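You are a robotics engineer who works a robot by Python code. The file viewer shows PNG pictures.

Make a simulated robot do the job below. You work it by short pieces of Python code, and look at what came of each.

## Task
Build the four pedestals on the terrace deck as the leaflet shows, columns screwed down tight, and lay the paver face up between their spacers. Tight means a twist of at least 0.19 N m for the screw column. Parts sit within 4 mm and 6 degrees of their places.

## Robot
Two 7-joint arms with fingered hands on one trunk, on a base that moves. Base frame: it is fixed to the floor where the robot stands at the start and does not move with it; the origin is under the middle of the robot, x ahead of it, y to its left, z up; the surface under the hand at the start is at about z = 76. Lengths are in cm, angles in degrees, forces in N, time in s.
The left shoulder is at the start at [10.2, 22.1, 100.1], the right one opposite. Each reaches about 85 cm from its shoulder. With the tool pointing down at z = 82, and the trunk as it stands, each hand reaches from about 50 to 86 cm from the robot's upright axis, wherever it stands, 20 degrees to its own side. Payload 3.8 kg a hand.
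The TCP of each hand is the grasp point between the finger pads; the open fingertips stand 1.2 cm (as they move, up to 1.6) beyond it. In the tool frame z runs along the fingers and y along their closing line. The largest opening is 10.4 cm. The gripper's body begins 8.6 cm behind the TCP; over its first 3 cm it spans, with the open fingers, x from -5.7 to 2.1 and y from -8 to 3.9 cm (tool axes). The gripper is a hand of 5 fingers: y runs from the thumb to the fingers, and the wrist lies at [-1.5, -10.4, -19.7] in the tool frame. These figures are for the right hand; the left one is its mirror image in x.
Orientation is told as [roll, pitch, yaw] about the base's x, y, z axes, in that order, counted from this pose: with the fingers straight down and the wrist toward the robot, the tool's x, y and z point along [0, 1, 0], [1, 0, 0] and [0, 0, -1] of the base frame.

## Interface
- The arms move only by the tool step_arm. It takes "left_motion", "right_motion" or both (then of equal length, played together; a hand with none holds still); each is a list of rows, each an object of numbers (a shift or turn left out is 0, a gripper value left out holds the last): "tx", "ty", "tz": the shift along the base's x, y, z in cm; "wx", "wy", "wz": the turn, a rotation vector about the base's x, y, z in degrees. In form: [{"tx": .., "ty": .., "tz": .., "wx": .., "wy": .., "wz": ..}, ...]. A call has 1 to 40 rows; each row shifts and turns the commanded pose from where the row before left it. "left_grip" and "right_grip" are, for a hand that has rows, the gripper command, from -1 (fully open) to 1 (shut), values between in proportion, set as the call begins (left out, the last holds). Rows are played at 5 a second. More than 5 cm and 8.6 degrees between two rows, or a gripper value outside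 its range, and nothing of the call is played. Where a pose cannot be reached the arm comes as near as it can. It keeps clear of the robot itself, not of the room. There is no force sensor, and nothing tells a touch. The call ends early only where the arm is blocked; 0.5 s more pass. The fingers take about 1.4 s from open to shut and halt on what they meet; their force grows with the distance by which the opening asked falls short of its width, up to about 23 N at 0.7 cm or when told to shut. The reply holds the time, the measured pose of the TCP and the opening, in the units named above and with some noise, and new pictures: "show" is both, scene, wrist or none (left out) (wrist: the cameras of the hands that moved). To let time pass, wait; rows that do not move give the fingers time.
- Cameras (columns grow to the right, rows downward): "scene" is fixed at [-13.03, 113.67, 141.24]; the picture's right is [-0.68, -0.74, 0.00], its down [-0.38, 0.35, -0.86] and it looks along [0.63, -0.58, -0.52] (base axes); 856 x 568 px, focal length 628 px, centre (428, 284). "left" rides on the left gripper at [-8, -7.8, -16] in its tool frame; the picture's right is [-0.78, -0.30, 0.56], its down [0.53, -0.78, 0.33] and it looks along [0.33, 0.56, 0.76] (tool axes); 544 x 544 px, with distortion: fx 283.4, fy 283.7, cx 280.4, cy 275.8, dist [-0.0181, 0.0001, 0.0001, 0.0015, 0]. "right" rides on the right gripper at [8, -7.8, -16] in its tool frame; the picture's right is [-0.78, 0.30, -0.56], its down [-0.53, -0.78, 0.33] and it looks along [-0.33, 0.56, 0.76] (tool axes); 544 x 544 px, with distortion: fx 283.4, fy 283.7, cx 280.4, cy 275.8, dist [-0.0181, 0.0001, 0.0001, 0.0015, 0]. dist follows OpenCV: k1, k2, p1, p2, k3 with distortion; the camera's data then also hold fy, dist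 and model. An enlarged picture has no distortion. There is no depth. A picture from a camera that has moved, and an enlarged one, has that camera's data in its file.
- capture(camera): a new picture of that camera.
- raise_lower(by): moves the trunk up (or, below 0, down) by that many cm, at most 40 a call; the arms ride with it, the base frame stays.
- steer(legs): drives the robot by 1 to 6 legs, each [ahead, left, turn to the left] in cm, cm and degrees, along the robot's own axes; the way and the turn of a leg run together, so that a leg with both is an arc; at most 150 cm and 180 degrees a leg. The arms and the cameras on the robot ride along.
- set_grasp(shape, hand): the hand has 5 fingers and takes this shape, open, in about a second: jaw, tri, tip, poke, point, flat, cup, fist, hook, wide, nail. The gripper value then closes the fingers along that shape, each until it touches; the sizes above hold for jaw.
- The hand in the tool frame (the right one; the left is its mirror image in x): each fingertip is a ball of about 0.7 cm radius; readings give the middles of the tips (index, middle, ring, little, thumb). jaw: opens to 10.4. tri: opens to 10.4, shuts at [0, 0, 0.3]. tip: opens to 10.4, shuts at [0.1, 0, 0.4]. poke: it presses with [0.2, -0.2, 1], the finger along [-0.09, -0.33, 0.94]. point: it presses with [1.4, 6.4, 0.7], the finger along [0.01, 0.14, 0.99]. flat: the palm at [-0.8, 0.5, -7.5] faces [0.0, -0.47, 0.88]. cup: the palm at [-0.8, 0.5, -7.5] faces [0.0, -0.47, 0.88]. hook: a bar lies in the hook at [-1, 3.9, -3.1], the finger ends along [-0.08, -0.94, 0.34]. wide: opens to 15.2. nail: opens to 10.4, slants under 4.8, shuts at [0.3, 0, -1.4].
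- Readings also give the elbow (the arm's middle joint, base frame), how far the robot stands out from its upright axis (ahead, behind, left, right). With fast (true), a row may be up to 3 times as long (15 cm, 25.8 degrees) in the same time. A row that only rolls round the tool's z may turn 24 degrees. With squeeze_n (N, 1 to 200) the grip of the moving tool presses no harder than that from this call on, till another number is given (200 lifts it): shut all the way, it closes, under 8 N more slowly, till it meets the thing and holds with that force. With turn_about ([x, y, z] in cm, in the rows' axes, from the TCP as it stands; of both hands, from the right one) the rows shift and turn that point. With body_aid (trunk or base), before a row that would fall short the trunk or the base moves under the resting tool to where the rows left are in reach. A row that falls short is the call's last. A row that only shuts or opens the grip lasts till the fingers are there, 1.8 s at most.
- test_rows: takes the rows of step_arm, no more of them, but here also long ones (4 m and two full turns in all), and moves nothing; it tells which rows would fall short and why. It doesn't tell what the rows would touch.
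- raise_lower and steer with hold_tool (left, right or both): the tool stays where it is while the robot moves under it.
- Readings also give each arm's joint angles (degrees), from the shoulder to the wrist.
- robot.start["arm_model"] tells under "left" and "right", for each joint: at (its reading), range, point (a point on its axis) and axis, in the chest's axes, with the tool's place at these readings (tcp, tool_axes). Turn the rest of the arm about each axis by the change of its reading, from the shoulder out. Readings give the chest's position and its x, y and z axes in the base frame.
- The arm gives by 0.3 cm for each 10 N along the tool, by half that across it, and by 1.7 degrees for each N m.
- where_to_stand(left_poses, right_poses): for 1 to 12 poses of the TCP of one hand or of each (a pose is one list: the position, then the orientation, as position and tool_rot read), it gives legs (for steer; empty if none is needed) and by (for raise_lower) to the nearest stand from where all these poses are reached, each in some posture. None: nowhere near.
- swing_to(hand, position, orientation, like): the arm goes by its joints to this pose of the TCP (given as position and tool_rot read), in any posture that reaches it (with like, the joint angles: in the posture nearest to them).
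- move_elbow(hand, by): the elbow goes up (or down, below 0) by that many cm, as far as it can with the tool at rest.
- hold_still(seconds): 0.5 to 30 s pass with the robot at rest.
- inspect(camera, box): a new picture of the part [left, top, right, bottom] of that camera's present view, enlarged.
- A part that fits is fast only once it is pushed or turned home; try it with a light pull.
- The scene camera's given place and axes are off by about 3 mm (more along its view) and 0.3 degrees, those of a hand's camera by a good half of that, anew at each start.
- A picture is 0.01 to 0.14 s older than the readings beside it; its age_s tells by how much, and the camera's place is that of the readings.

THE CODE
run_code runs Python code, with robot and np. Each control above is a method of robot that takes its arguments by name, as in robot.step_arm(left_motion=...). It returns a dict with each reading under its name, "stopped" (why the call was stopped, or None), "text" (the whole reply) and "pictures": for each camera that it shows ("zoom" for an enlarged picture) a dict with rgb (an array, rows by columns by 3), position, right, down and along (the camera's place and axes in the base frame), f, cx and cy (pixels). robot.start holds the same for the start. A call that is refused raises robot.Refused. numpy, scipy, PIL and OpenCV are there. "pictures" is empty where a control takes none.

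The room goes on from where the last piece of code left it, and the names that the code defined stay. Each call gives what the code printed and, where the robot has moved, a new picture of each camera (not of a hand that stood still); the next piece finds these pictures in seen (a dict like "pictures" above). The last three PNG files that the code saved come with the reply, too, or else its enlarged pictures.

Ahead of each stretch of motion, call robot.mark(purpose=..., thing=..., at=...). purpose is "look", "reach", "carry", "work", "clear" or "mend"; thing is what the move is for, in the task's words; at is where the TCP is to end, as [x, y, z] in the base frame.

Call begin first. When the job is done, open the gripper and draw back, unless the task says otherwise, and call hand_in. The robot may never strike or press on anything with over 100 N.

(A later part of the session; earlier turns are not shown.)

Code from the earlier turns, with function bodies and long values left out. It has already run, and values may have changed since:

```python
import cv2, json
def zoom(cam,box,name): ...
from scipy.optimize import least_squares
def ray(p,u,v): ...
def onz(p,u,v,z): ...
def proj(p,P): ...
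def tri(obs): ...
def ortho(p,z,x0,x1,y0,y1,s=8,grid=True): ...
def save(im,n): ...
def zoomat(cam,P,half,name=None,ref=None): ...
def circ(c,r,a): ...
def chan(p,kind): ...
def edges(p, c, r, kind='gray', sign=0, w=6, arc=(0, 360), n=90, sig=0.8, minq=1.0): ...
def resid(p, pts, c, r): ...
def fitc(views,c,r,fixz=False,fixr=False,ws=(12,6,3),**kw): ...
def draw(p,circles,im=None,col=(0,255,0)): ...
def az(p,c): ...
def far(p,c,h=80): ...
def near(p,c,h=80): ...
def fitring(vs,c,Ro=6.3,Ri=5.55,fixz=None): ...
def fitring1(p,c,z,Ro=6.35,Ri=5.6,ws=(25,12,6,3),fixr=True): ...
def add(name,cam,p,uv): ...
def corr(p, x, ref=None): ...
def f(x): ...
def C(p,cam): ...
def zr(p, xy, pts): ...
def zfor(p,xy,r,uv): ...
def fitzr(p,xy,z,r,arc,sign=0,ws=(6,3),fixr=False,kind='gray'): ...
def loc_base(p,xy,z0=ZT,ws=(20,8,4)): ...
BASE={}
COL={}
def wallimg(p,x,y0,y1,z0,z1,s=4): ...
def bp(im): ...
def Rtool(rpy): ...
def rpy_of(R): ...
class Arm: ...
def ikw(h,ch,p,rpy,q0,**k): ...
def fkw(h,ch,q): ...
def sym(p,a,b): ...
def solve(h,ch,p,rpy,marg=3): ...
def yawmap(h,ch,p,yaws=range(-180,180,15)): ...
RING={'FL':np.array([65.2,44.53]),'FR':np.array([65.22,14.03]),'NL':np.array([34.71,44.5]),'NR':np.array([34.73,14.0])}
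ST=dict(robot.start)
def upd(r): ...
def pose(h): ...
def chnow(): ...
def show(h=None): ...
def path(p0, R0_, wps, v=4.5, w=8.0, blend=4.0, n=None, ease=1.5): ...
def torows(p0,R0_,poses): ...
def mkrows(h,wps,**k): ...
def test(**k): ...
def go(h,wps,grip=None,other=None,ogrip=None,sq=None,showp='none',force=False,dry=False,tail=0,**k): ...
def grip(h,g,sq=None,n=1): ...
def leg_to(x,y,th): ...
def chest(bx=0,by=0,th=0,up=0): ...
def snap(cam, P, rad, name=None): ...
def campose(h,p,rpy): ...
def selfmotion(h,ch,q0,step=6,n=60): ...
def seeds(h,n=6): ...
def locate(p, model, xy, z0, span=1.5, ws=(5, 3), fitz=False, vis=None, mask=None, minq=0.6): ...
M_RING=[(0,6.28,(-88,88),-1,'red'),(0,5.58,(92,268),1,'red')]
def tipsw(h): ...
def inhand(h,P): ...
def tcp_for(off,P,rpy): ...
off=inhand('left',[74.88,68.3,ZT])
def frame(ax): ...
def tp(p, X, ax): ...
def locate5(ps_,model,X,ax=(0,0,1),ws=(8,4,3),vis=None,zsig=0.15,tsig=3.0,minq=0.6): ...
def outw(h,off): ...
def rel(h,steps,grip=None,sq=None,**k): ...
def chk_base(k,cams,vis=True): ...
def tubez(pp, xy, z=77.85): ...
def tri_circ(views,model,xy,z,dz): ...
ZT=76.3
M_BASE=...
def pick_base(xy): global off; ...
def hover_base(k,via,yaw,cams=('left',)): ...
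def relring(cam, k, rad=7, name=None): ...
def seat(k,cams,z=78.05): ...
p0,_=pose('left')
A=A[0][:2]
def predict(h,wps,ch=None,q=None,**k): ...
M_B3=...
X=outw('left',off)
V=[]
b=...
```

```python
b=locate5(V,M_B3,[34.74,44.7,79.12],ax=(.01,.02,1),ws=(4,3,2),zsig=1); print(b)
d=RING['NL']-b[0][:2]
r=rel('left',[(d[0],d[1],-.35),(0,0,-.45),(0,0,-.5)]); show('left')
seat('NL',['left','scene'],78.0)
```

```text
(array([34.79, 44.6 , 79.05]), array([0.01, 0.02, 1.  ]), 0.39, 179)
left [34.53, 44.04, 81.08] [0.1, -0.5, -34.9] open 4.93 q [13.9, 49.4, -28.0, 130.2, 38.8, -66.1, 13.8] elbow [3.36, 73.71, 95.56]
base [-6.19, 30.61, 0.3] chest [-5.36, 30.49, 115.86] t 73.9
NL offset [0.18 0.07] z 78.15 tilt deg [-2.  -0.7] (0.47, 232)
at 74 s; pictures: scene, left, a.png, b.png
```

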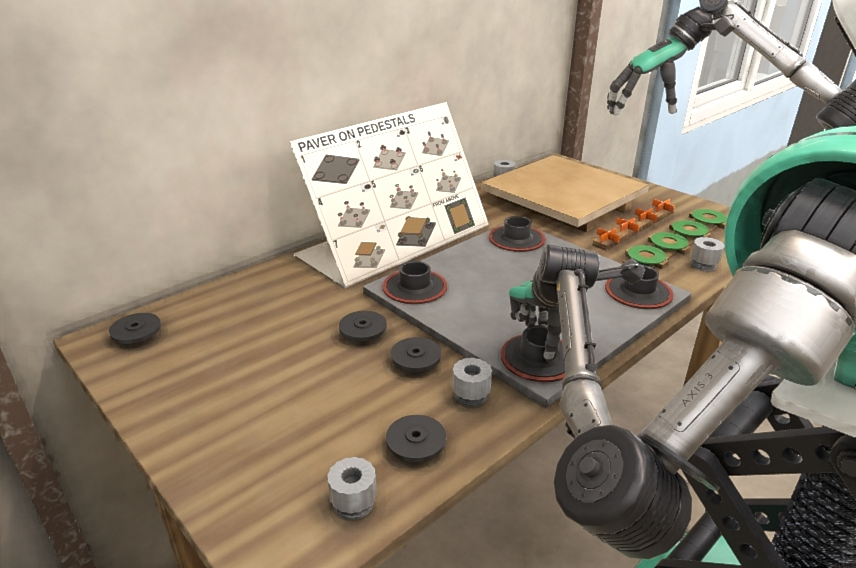

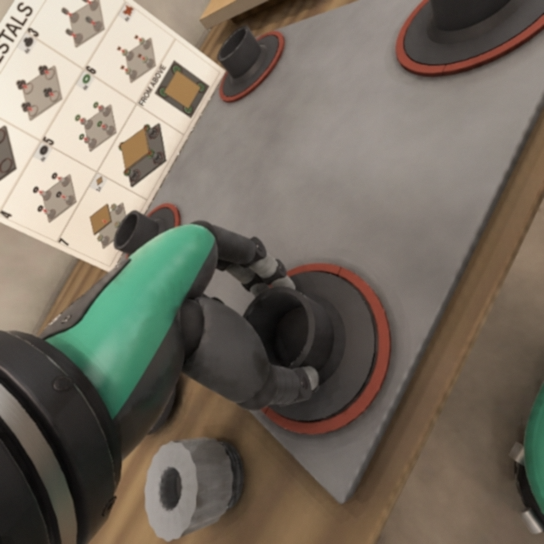

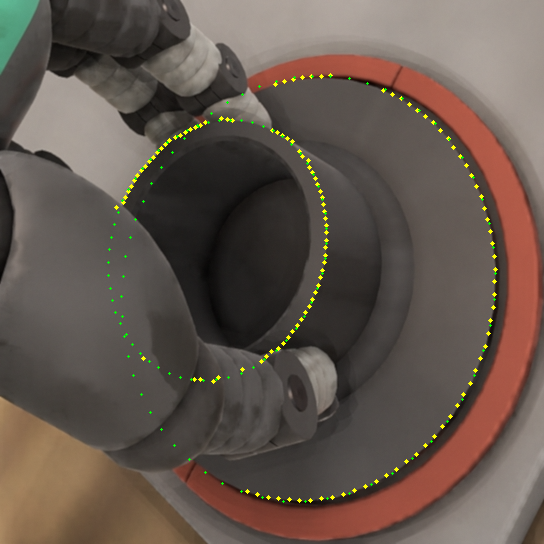

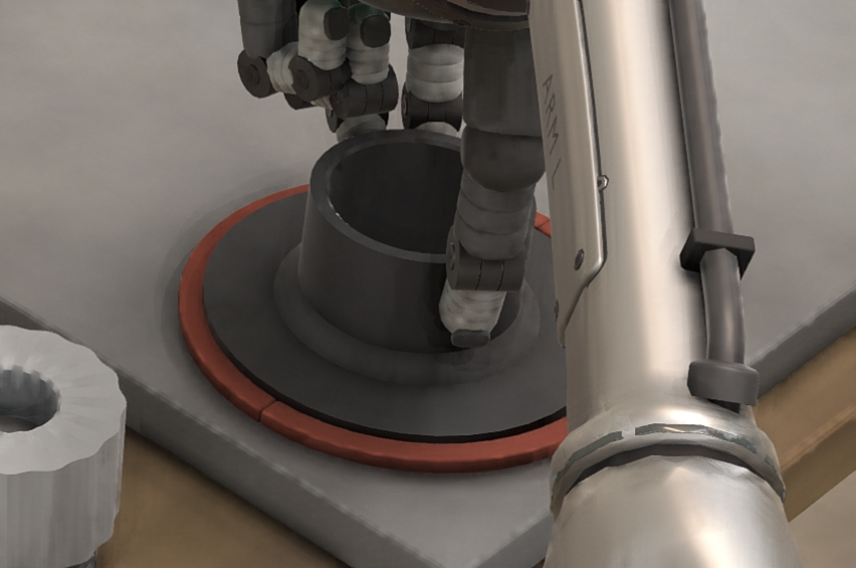

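```python
r=rel('left',[(-.12,-.04,.25),(-.16,-.06,0),(0,0,-.3)]); show('left')
seat('NL',['left','scene'],78.0)
```

```text
left [34.37, 44.04, 80.99] [-0.1, -0.3, -34.9] open 4.88 q [13.5, 49.5, -28.1, 130.6, 38.4, -66.2, 14.1] elbow [3.41, 74.05, 95.64]
base [-6.17, 30.62, 0.3] chest [-5.33, 30.52, 115.78] t 74.9
NL offset [-0.01  0.04] z 78.01 tilt deg [-0.4  0.1] (0.28, 232)
at 75 s; pictures: scene, a.png, b.png
```

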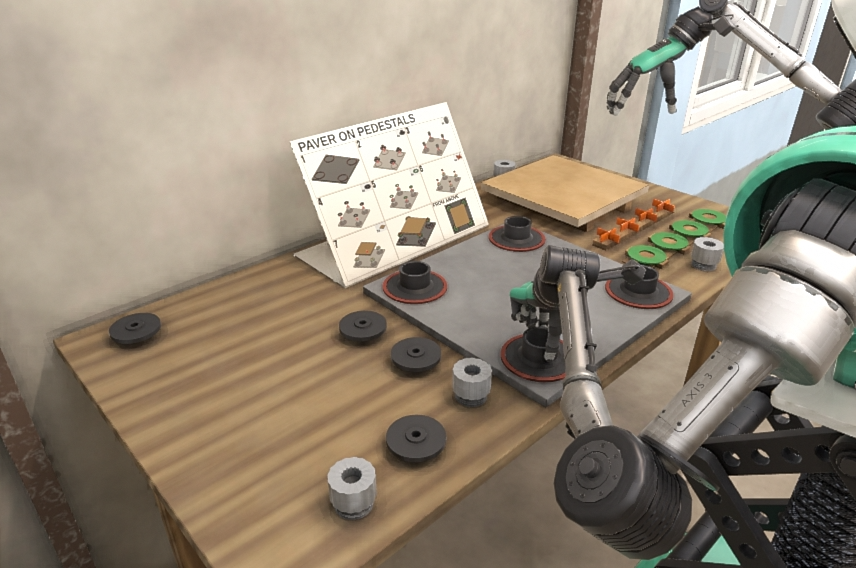

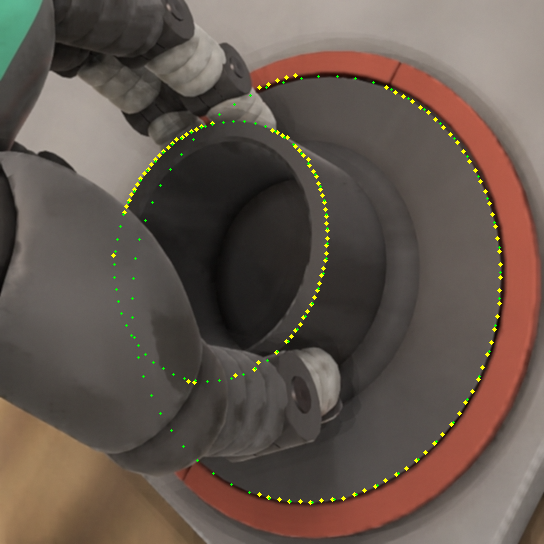

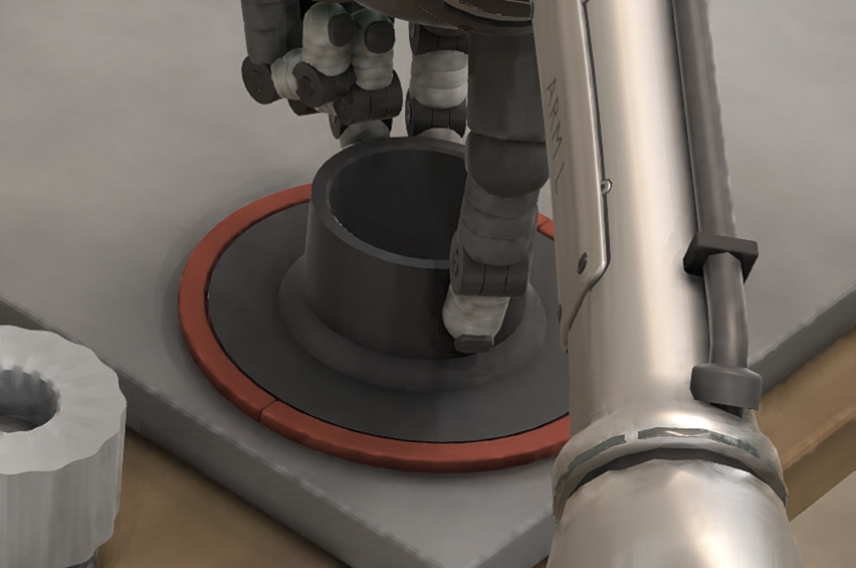

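```python
def yawrange(h,pre=None,step=10,n=30):
    res=[]
    for sg in (1,-1):
        rows=(pre or [])+[{'wz':sg*step}]*n
        r=robot.test_rows(**{h+'_motion':rows}); t=[x for x in r['text'].split('\n') if 'fingertips' not in x]
        res.append(t)
    return res
for t in yawrange('left',[{'tz':3.5}]): print(t)
def sweep(h,ch,p,y0,q0,step=6,marg=2):
    # continuous yaw range from y0
    out={}
    for sg in (1,-1):
        q=np.array(q0,float); y=y0; el=[]
        while abs(y-y0)<330:
            q2,e=ikw(h,ch,p,[0,0,y+sg*step],q,marg=marg,center=.1,it=14)
            if e>.1 or np.abs(q2-q).max()>25: break
            q=q2;y+=sg*step; el.append(fkw(h,ch,q)[2][3])
        out[sg]=(y,q.round(0),np.array(el)[np.argmin(np.array(el)[:,2])].round(0) if el else None)
    return out
for st in ((-6,30.6,0,13),(-14,30,0,13),(-20,30,0,13),(-14,20,0,13),(-14,30,0,25),(-6,30,0,25),(-6,30,0,35)):
    ch=chest(*st); q=solve('left',ch,[*RING['NL'],84],[0,0,-30]); 
    print(st,sweep('left',ch,[*RING['NL'],84],-30,q) if q is not None else None)
```

```text
['left hand would fall short: row 15, 16, 17, 18, 19, 20, 21, 22, 23, 24, 25, 26, 27, 28, 29, 30, 31 (row 15: joint 6, 7 at its end (1 is at the shoulder); short by 0.2 cm and 12.0 degrees; another posture of the arm reaches the last pose; with body_aid the robot looks for a place from which the rows are in reach)']
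['left hand would fall short: row 23, 24, 25, 26, 27, 28, 29, 30, 31 (row 23: joint 7 at its end (1 is at the shoulder); short by 0.1 cm and 7.0 degrees; another posture of the arm reaches the last pose; with body_aid the robot looks for a place from which the rows are in reach)']
(-6, 30.6, 0, 13) {1: (72, array([   9.,  -19.,  -23.,  117.,  -61., -113.,   64.]), array([ 2., 53., 86.])), -1: (-240, array([ 101.,   26., -113.,   98.,   98., -105., -168.]), array([ 3., 71., 93.]))}
(-14, 30, 0, 13) {1: (78, array([  25.,  -20.,  -14.,   98.,  -57., -113.,   71.]), array([ 2., 50., 88.])), -1: (-216, array([  95.,   19., -106.,   68.,  102., -109., -167.]), array([ 1., 70., 94.]))}
(-20, 30, 0, 13) {1: (84, array([  40.,  -19.,  -10.,   79.,  -52., -113.,   81.]), array([ 1., 48., 91.])), -1: (-192, array([  91.,    2., -106.,   25.,  109., -113., -169.]), array([-0., 68., 95.]))}
(-14, 20, 0, 13) {1: (96, array([  30.,  -19.,    2.,   97.,  -62., -113.,   73.]), array([ 1., 43., 88.])), -1: (-210, array([  92.,   34., -101.,   73.,   96., -112., -170.]), array([-3., 62., 94.]))}
(-14, 30, 0, 25) {1: (144, array([  56.,  -16.,    9.,   18.,  -31., -109.,  156.]), array([ -5.,  55., 100.])), -1: (-144, array([  62.,    8.,  -63.,   22.,   86.,  -98., -134.]), array([ -4.,  63., 102.]))}
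(-6, 30, 0, 25) {1: (108, array([  14.,  -21.,   -8.,   80.,  -53., -113.,  110.]), array([-4., 53., 99.])), -1: (-222, array([  72.,   18., -106.,   68.,   89., -100., -169.]), array([ -3.,  64., 101.]))}
(-6, 30, 0, 35) {1: (168, array([  42.,  -20.,   35.,   31.,  -47., -103.,  170.]), array([ -5.,  51., 109.])), -1: (-198, array([  55.,    6.,  -88.,   33.,   79.,  -96., -168.]), array([ -4.,  60., 110.]))}
at 75 s; pictures: scene
```

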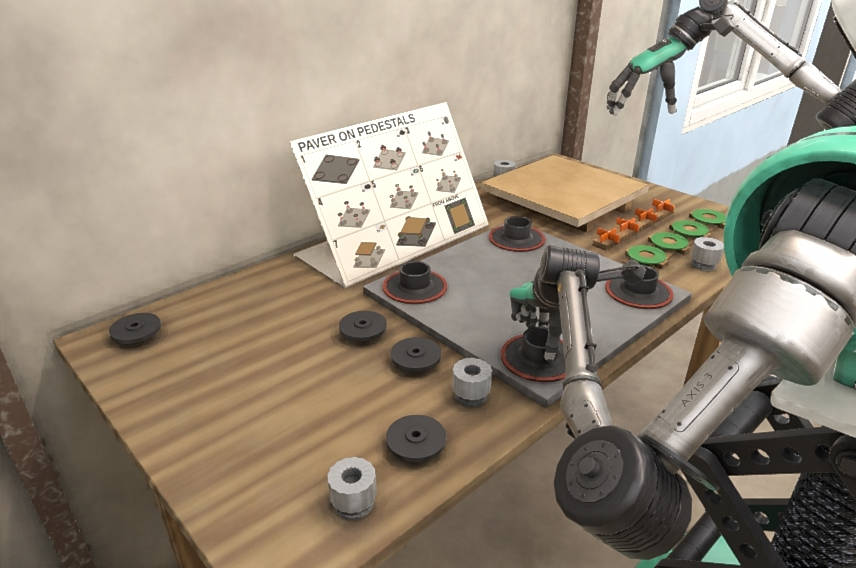

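```python
M_COL=[(0,1.25,(100,260),1,'gray'),(0,1.27,(-80,80),1,'gray'),(0,2.93,(0,360),-1,'gray')]
robot.mark(purpose='clear',thing='base',at=[34.5,44,87])
grip('left',-0.7); p0,_=pose('left')
c2=locate(snap('scene',[*COL['C2'],81],6),M_COL,COL['C2'],81.4); print(c2); c2=c2[0][:2]
robot.mark(purpose='reach',thing='screw column',at=[*map(float,c2),80.2])
go('left',[(p0+[0,0,5],[0,0,-30]),([*c2,86.5],[0,0,15]),([*c2,84.3],[0,0,20])],blend=3); show('left')
print(locate(snap('left',[*c2,80],6),M_COL,c2,81.4,vis='c.png'),locate(snap('scene',[*c2,80],6),M_COL,c2,81.4))
seat('NL',['left','scene'],78.0)
```

```text
(array([36.91, 58.18, 81.4 ]), 1.12, 131)
left [36.8, 58.31, 84.48] [0.0, 0.4, 20.0] open 8.99 q [5.6, 50.1, -10.8, 133.4, 20.5, -88.1, 55.8] elbow [0.85, 74.81, 96.13]
base [-6.18, 30.61, 0.3] chest [-5.32, 30.67, 115.77] t 78.7
(array([37.01, 58.27, 81.4 ]), 0.86, 138) (array([36.91, 58.17, 81.4 ]), 1.06, 125)
NL offset [-0.02  0.02] z 78.0 tilt deg [-0.1  0.5] (0.25, 208)
at 79 s; pictures: scene, left, c.png, a.png, b.png
```

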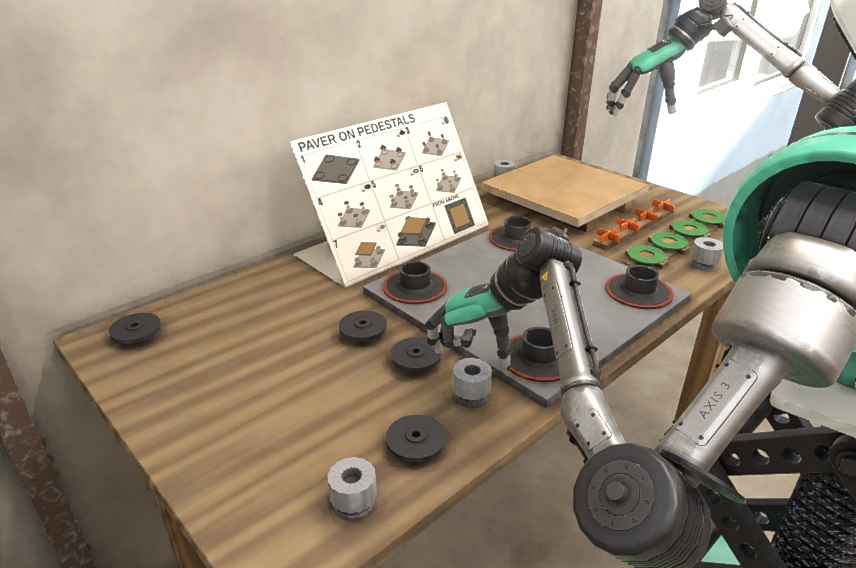

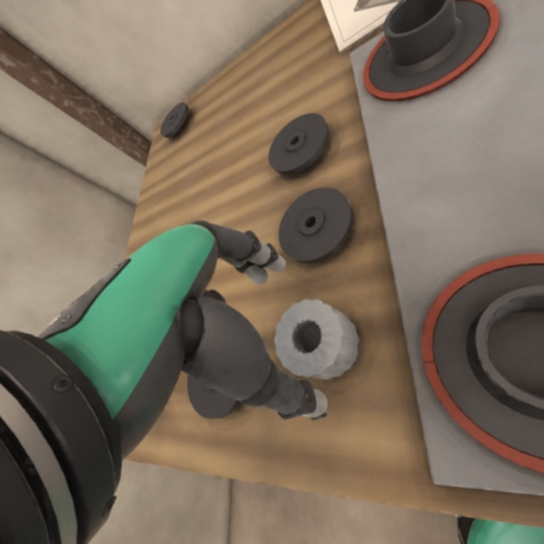

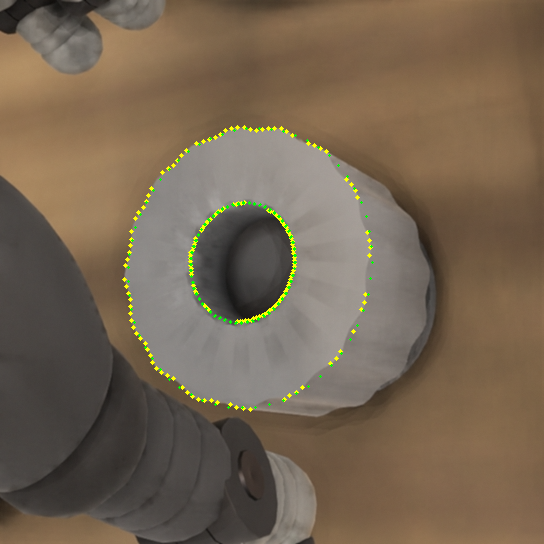

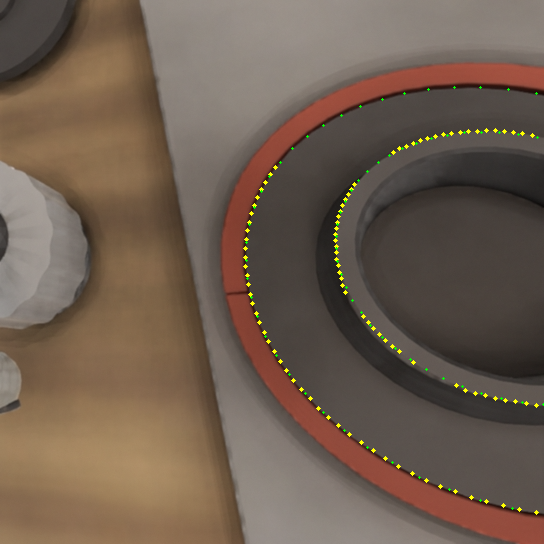

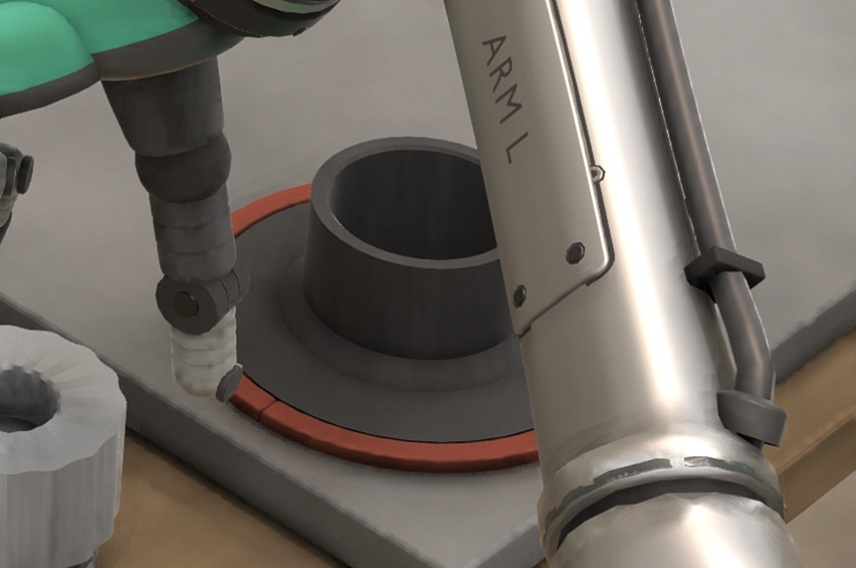

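```python
HC=5.1; ZB=81.98
def pick_col(h,xy,z=80.3,sq=14):
    global off
    p0,R=pose(h); xy=np.array(xy)+0.05*R[:2,1]
    go(h,[([*xy,z],None)],v=3)
    grip(h,1,sq=sq); show(h); print(ST[h+'_fingertips'])
    c=locate(snap(h,[*xy,80],6),M_COL,xy,81.4,span=.8); off=inhand(h,c[0]); print('held',c,off)
pick_col('left',[36.97,58.23])
yaw=70
T=tcp_for(off,[*RING['NL'],ZB+HC+.7],[0,0,yaw]); p0,_=pose('left')
robot.mark(purpose='carry',thing='screw column',at=(T-[0,0,.7]).round(1).tolist())
wps=[(p0+[0,0,8.5],[0,0,32]),(T+[0,0,2.2],[0,0,yaw]),(T,None)]
predict('left',wps)
go('left',wps,blend=2); show('left'); print(ST['left_fingertips'])
X=outw('left',off); print(X)
pl=snap('left',X-[0,0,3],8,'a.png'); ps_=snap('scene',X-[0,0,3],7,'b.png'); pr=snap('right',X-[0,0,3],7,'c.png')
```

```text
left [37.12, 58.06, 80.24] [0.2, 0.4, 19.9] open 5.45 q [2.8, 48.5, -14.0, 129.2, 15.4, -81.9, 56.5] elbow [-0.02, 74.44, 95.14]
base [-6.18, 30.61, 0.3] chest [-5.34, 30.68, 115.77] t 81.9
[[-0.92, 2.74, 0.45], [0.99, 3.01, 0.29], [2.44, -0.66, -5.56], [3.59, -0.81, -6.26], [-0.01, -4.13, 0.29]]
held (array([36.8 , 58.26, 81.4 ]), 0.83, 101) [ 0.3  -0.24 -1.16]
pred: max err 0.02 end q [  94.   35. -102.  118.   64. -113.  153.] critical elbow [ 19.7  72.6 110.4]
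left [35.0, 44.7, 86.72] [-0.1, -0.2, 70.1] open 4.66 q [95.6, 34.8, -103.3, 118.8, 65.4, -112.0, 153.8] elbow [24.17, 67.13, 113.48]
base [-6.18, 30.62, 0.3] chest [-5.3, 30.71, 115.73] t 84.5
[[-0.97, 2.59, 0.43], [0.86, 2.76, 0.41], [2.53, -0.57, -6.53], [3.68, -0.65, -7.14], [-0.01, -3.74, 0.21]]
[34.64 44.57 87.88]
at 84 s; pictures: scene, left, a.png, b.png, c.png
```

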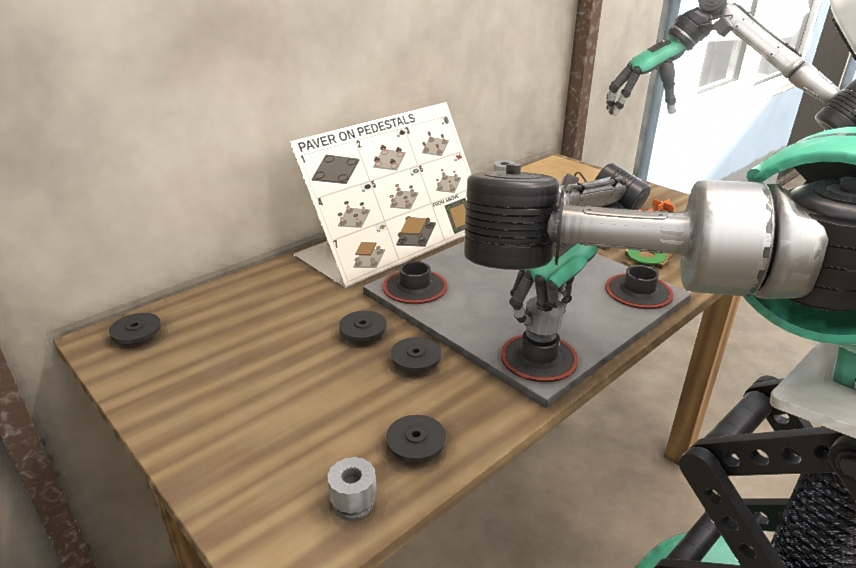

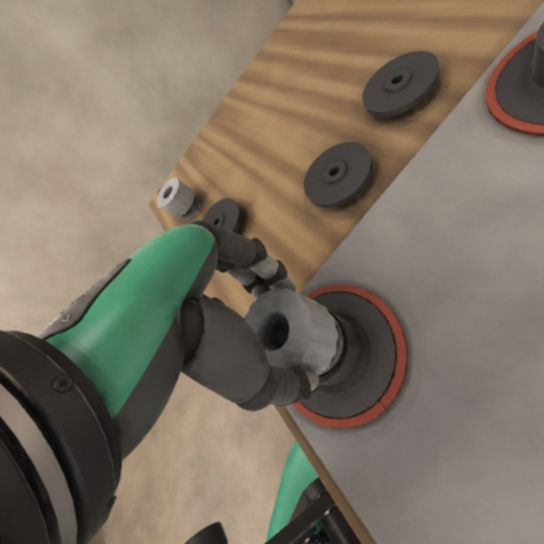

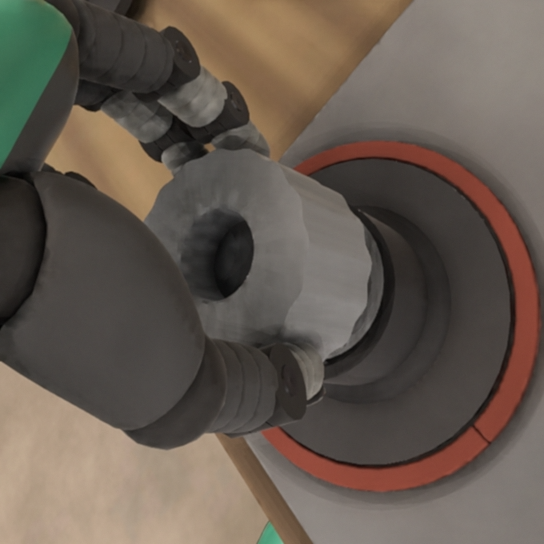

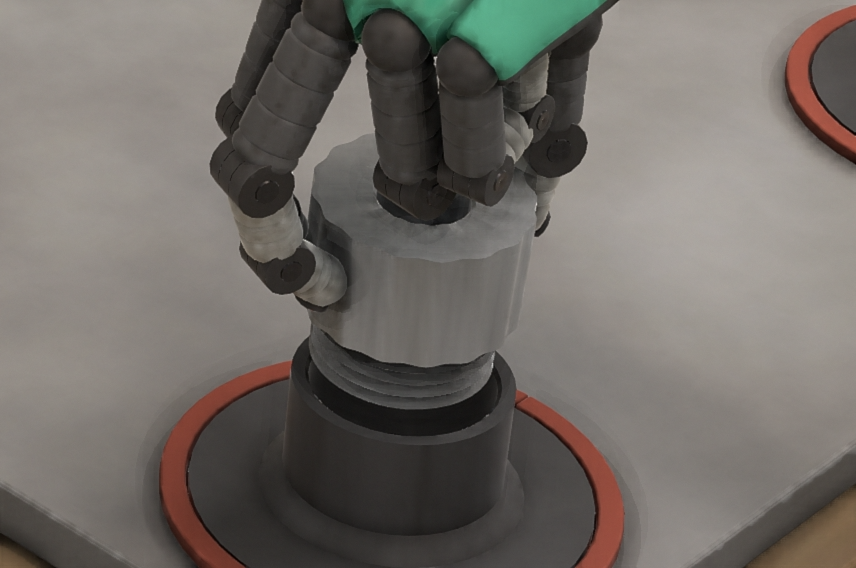

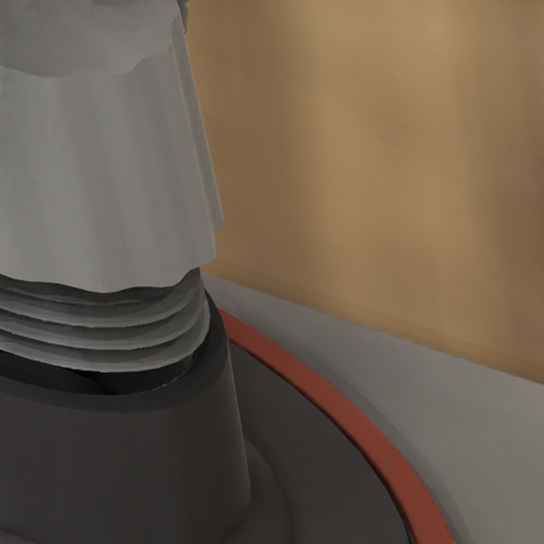

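```python
M_COL5=[(0,1.25,(100,260),1,'gray'),(0,2.93,(-100,100),0,'gray'),(0,2.93,(100,260),-1,'gray'),(-3.3,2.93,(120,240),-1,'gray'),(-5.0,2.47,(115,245),-1,'gray')]
def byring(pp,k):
    g=locate(pp,M_RING,RING[k],78.27,span=.5); q=dict(pp); q['position']=pp['position']+np.r_[RING[k]-g[0][:2],0]; print('  ring',g); return q
V=[byring(p,'NL') for p in (pl,ps_)]
for p,n in zip(V,('a.png','b.png')):
    b=locate(p,M_COL5,X,X[2],span=.7); print(b)
res=locate5(V,M_COL5,b[0],ws=(10,6,4),vis='a.png',zsig=.5); print(res, 'bottom',res[0]-5.1*res[1],np.degrees(res[1][:2]))
res=locate5(V[::-1],M_COL5,res[0],ax=res[1],ws=(5,4),vis='b.png',zsig=.5); print(res, 'bottom',res[0]-5.1*res[1],np.degrees(res[1][:2]))
```

```text
ring (array([34.51, 44.85, 78.27]), 0.23, 82)
  ring (array([34.72, 44.48, 78.27]), 0.25, 63)
(array([34.79, 44.3 , 87.88]), 0.76, 102)
(array([34.59, 44.66, 87.88]), 0.68, 159)
(array([34.76, 44.41, 87.69]), array([-0.03, -0.01,  1.  ]), 0.73, 267) bottom [34.92 44.45 82.59] [-1.76 -0.48]
(array([34.76, 44.41, 87.69]), array([-0.03, -0.01,  1.  ]), 0.76, 259) bottom [34.93 44.44 82.59] [-1.84 -0.33]
at 84 s; pictures: a.png, b.png
```

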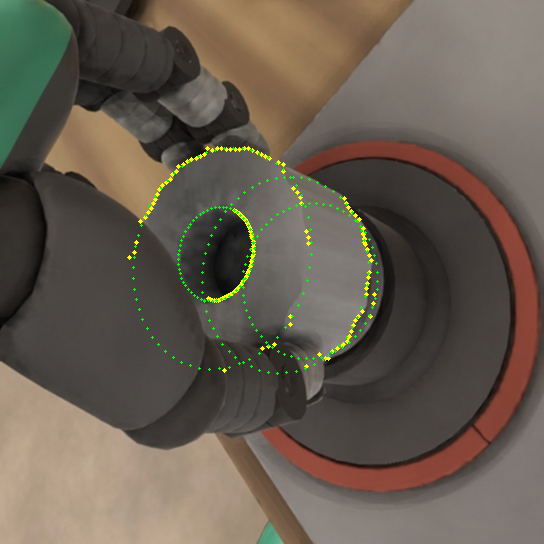

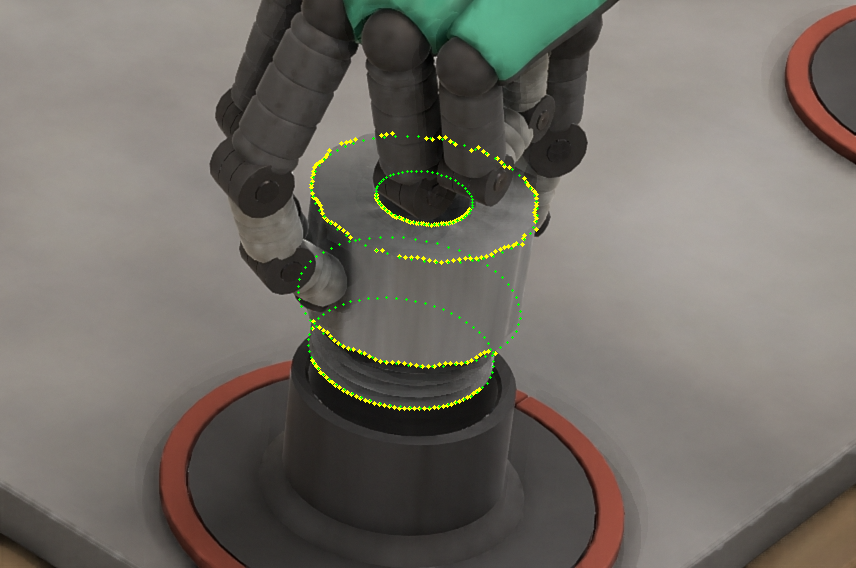

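```python
robot.mark(purpose='work',thing='screw column',at=[34.9,44.8,84.3])
r=rel('left',[(-.1,.06,-.25,-.4,1.8,0),(0,0,-.35),(0,0,-.35)]); show('left'); print(ST['left_fingertips'])
def colpose(k,cams,ztop,ax=(0,0,1),span=.7):
    X=np.array([*RING[k],ztop]); V=[]
    for c in cams:
        p=snap(c,X-[0,0,3.5],8); g=locate(p,M_RING,RING[k],78.27,span=.6); q=dict(p); q['position']=p['position']+np.r_[RING[k]-g[0][:2],0]; V.append(q)
        RINGOBS.append((c,k,p,proj(p,g[0])[0],g[2]))
    best=None
    for dz in (-.4,0,.4):
        try: res=locate5(V,M_COL5,X+[0,0,dz],ax=ax,ws=(10,6,4),zsig=2)
        except Exception as e: continue
        if best is None or res[3]>best[3]: best=res
    res=locate5(V,M_COL5,best[0],ax=best[1],ws=(4,),vis='a.png',zsig=2); locate5(V[::-1],M_COL5,best[0],ax=best[1],ws=(4,),vis='b.png',zsig=2)
    print(k,'col top',res[0],'off',(res[0][:2]-RING[k]).round(2),'tilt',np.degrees(res[1][:2]).round(1),res[2:]); return res
RINGOBS=[]
res=colpose('NL',['left','scene'],86.8)
```

```text
left [34.84, 44.74, 85.96] [1.3, 1.0, 70.0] open 4.66 q [100.1, 33.8, -108.4, 117.7, 69.3, -107.1, 154.0] elbow [24.22, 66.72, 115.41]
base [-6.17, 30.62, 0.3] chest [-5.13, 30.68, 115.62] t 85.5
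[[-0.97, 2.59, 0.43], [0.86, 2.76, 0.41], [2.48, -0.43, -6.61], [3.68, -0.65, -7.14], [-0.09, -3.82, 0.31]]
NL col top [34.72 44.44 87.21] off [ 0.01 -0.06] tilt [-1.5  2.5] (1.01, 270)
at 85 s; pictures: scene, left, a.png, b.png
```

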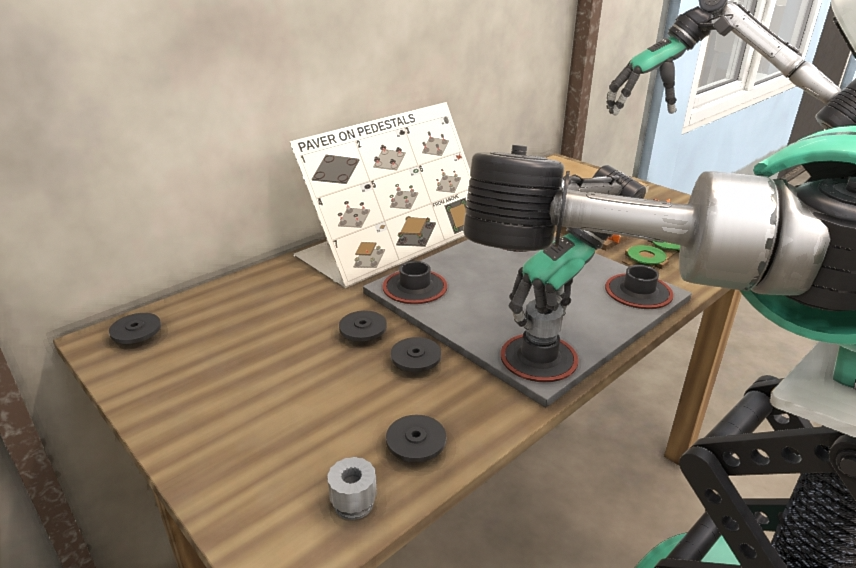

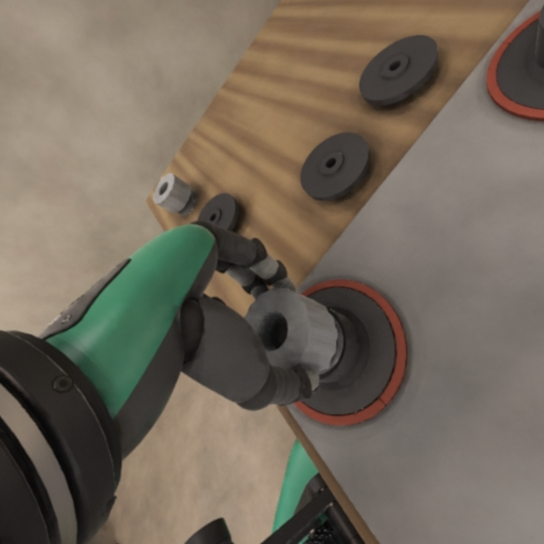

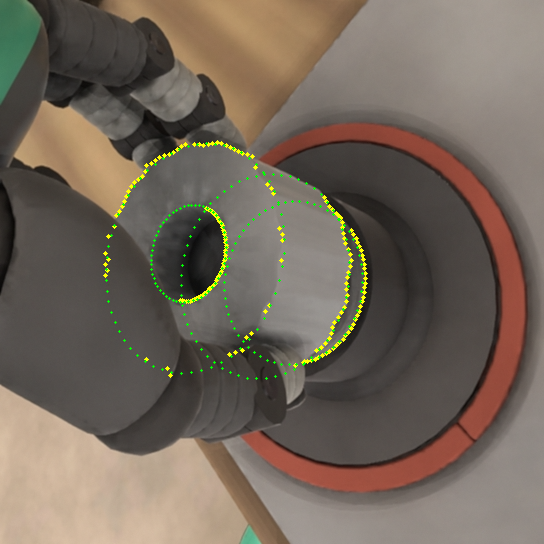

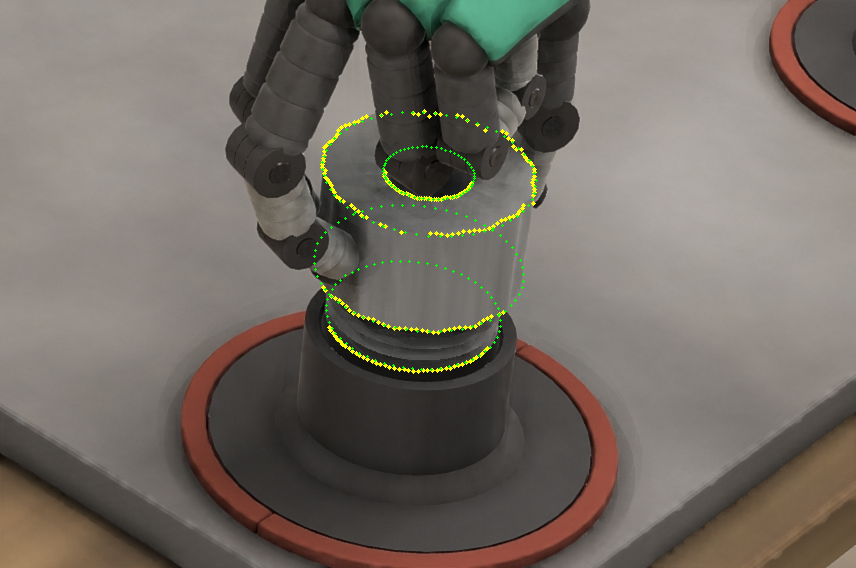

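```python
P=[*RING['NL'],82.3]
ps_=snap('scene',P,3.5); pr=snap('right',P,4); pl=snap('left',P,4.5)
for p,n in ((ps_,'a.png'),(pr,'b.png'),(pl,'c.png')):
    save(np.clip(255*(p['rgb']/255.)**.6*1.2,0,255).astype(np.uint8),n)
```

```text
at 85 s; pictures: a.png, b.png, c.png
```

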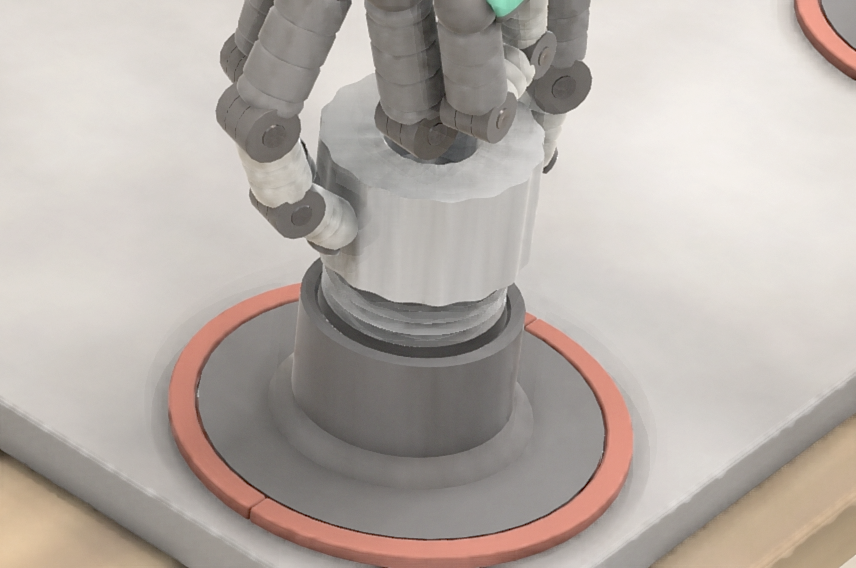

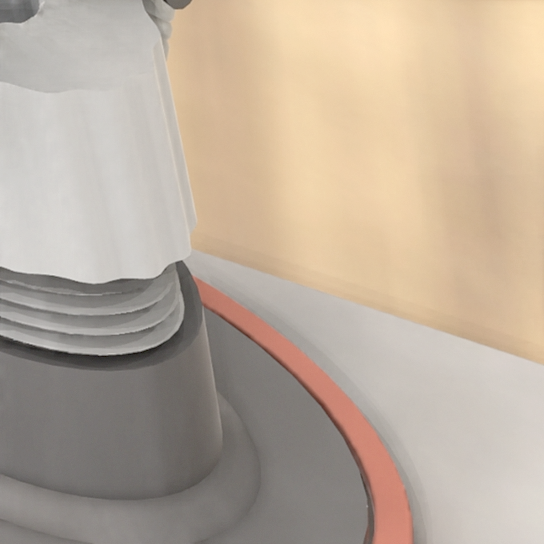

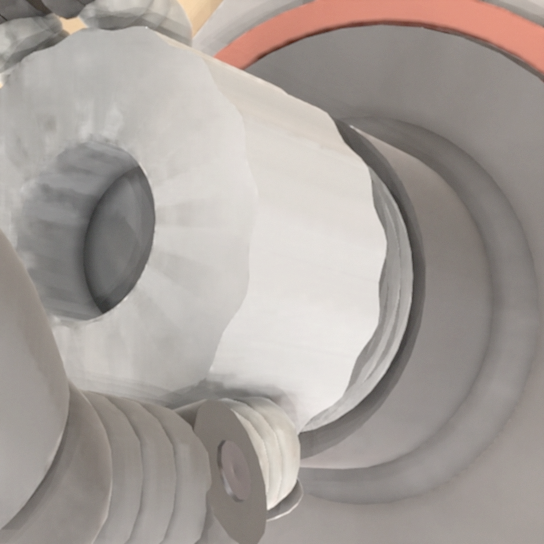

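```python
D3=[(ps_,[(322,293),(340,320),(380,341),(425,347),(470,340),(500,320),(507,300)],[(300,290),(315,325),(360,355),(425,367),(490,355),(520,330),(524,310)]),
(pr,[(0,338),(40,348),(90,355),(130,352),(165,340),(183,315)],[(0,352),(50,366),(100,371),(150,366),(185,348),(202,318),(200,292)]),
(pl,[(385,178),(405,220),(413,270),(405,325),(380,378),(345,412)],[(345,122),(385,158),(415,215),(426,275),(418,340),(385,400),(340,440),(305,457)])]
cs=[least_squares(lambda x:resid(p,np.array(b,float),np.array([*x,ZB]),2.98),RING['NL']).x for p,a,b in D3]; print(cs)
s=least_squares(lambda x:np.concatenate([resid(p,np.array(a,float),np.array([*(c+x[:2]),ZB+x[2]]),x[3]) for (p,a,b),c in zip(D3,cs)]),[0,0,0,2.45]); print(s.x,np.abs(s.fun).max())
```

```text
[array([34.7 , 44.51]), array([34.54, 44.38]), array([34.4 , 44.86])]
[ 0.17 -0.21  0.16  2.54] 3.239271151170298
at 85 s; pictures: none, as the robot has not moved
```

```python
r=rel('left',[(-.05,.05,.3),(-.1,.13,0,1.0,0,0),(0,0,-.3),(0,0,-.3)]); show('left'); print(ST['left_fingertips'])
res=colpose('NL',['left','scene'],86.9)
P=[*RING['NL'],82.3]
ims=[cv2.resize(np.clip(255*(snap(c,P,4)['rgb']/255.)**.6*1.2,0,255).astype(np.uint8),(w,544)) for c,w in(('scene',820),('right',544),('left',544))]
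save(np.hstack(ims),'c.png')
```

```text
left [34.83, 45.01, 85.81] [1.7, -0.2, 70.1] open 4.66 q [103.3, 31.9, -112.2, 117.4, 71.3, -105.5, 155.4] elbow [24.8, 65.61, 116.78]
base [-6.18, 30.62, 0.3] chest [-5.1, 30.67, 115.57] t 86.8
[[-0.97, 2.59, 0.43], [1.03, 2.71, 0.41], [2.48, -0.43, -6.61], [3.68, -0.65, -7.14], [-0.09, -3.82, 0.31]]
NL col top [34.68 44.46 86.96] off [-0.03 -0.04] tilt [ 0.9 -1.5] (0.7, 285)
at 87 s; pictures: scene, a.png, b.png, c.png
```

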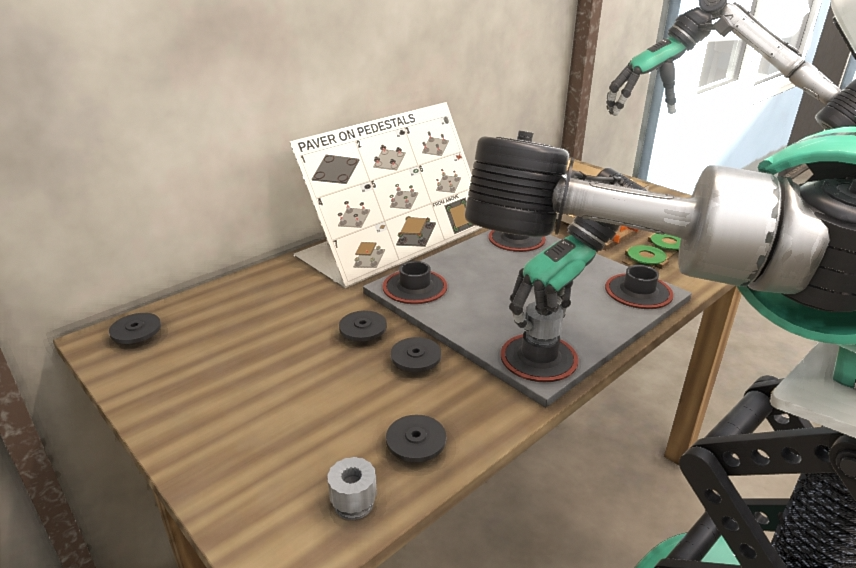

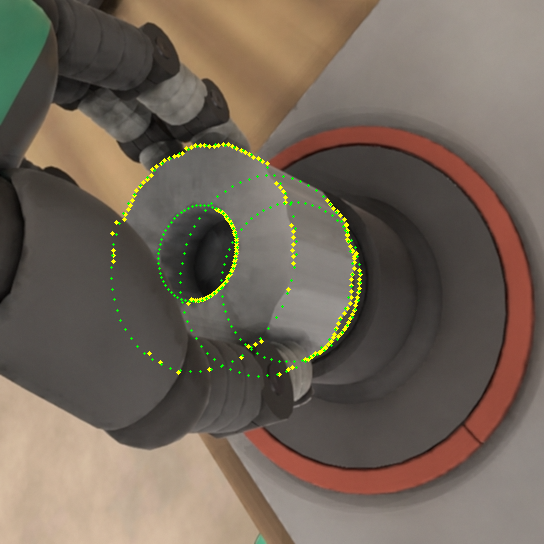

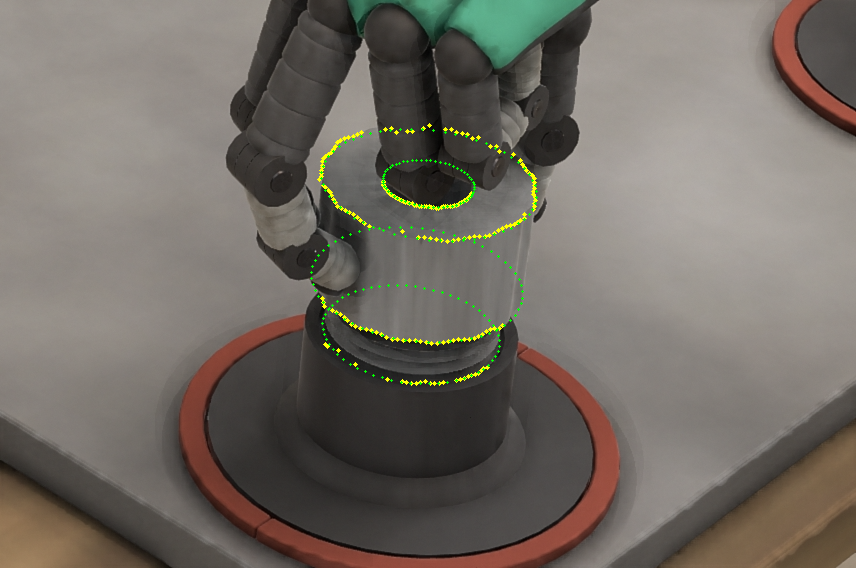

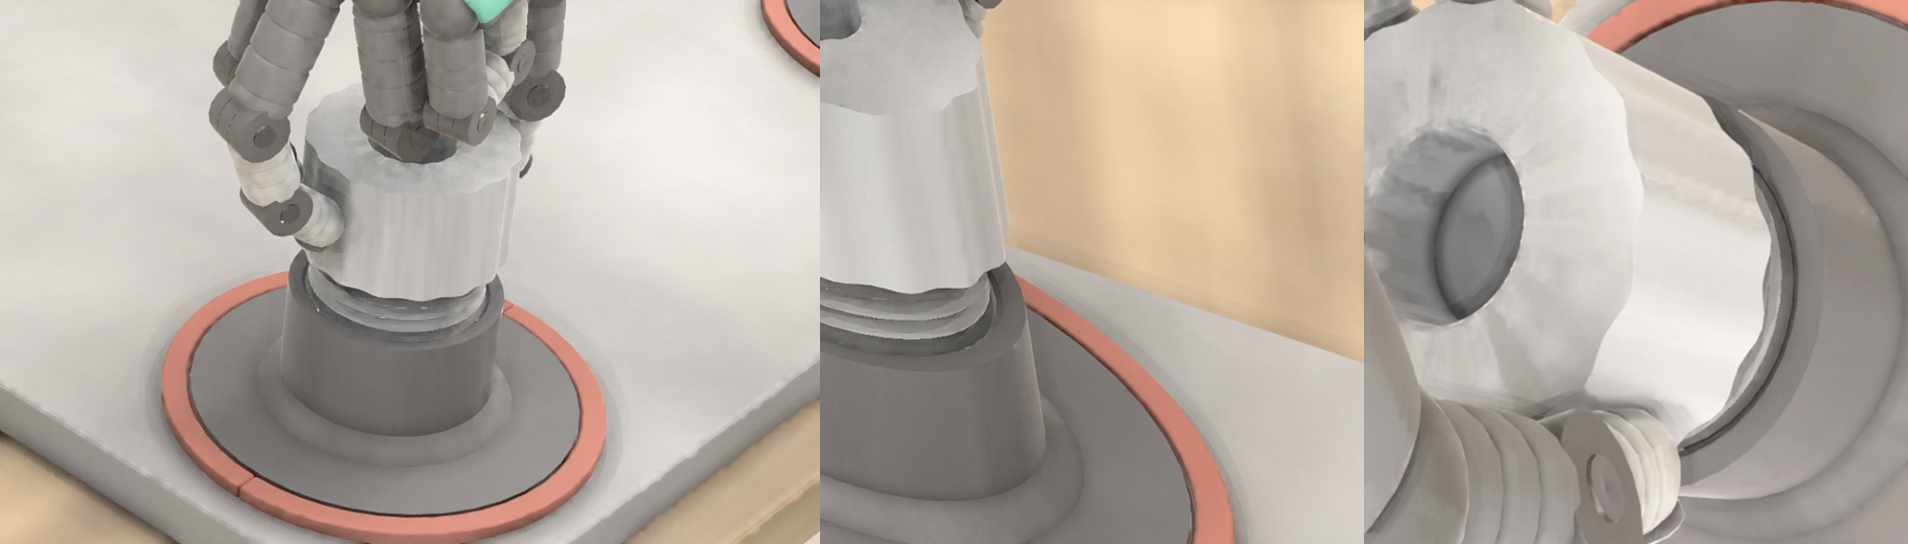

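```python
def twist(h,ang,feed,ctr,step=8.4,fast=False,dry=False,extra=(0,0,0),**k):
    n=int(np.ceil(abs(ang)/step)); p,R=pose(h); ab=R@np.array([ctr[0],ctr[1],0.])
    rows=[{'wz':round(ang/n,4),'tz':round(-feed/n,4),'tx':round(extra[0]/n,4),'ty':round(extra[1]/n,4)} for i in range(n)]
    a={h+'_motion':rows}
    if not test(**a): raise RuntimeError('reach')
    if dry: return
    if fast: a['fast']=True
    return upd(robot.step_arm(turn_about=[round(float(x),3) for x in ab],**a,**k))
r=twist('left',-100,0.12,(0.3,-0.45)); show('left'); print(ST['left_fingertips'])
res=colpose('NL',['left','scene'],86.7)
def look3(k,cams,z=82.3,name='c.png',rad=4):
    ims=[]
    for c in cams:
        im=np.clip(255*(snap(c,[*RING[k],z],rad)['rgb']/255.)**.6*1.2,0,255).astype(np.uint8)
        if c=='scene': im=im[12:556,156:700]
        ims.append(im)
    save(np.hstack(ims),name)
look3('NL',['scene','right','left'])
```

```text
left [34.46, 44.0, 85.72] [1.8, -0.2, -29.8] open 4.67 q [112.1, 64.7, -125.1, 135.8, 43.2, -47.3, 59.8] elbow [13.41, 77.9, 117.1]
base [-6.18, 30.62, 0.3] chest [-5.16, 30.71, 115.48] t 89.9
[[-0.97, 2.59, 0.43], [0.95, 2.68, 0.29], [2.48, -0.43, -6.61], [3.68, -0.65, -7.14], [0.05, -3.84, 0.28]]
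NL col top [34.66 44.5  86.85] off [-0.05 -0.  ] tilt [-1.6 -0.2] (0.82, 184)
at 90 s; pictures: scene, left, a.png, b.png, c.png
```

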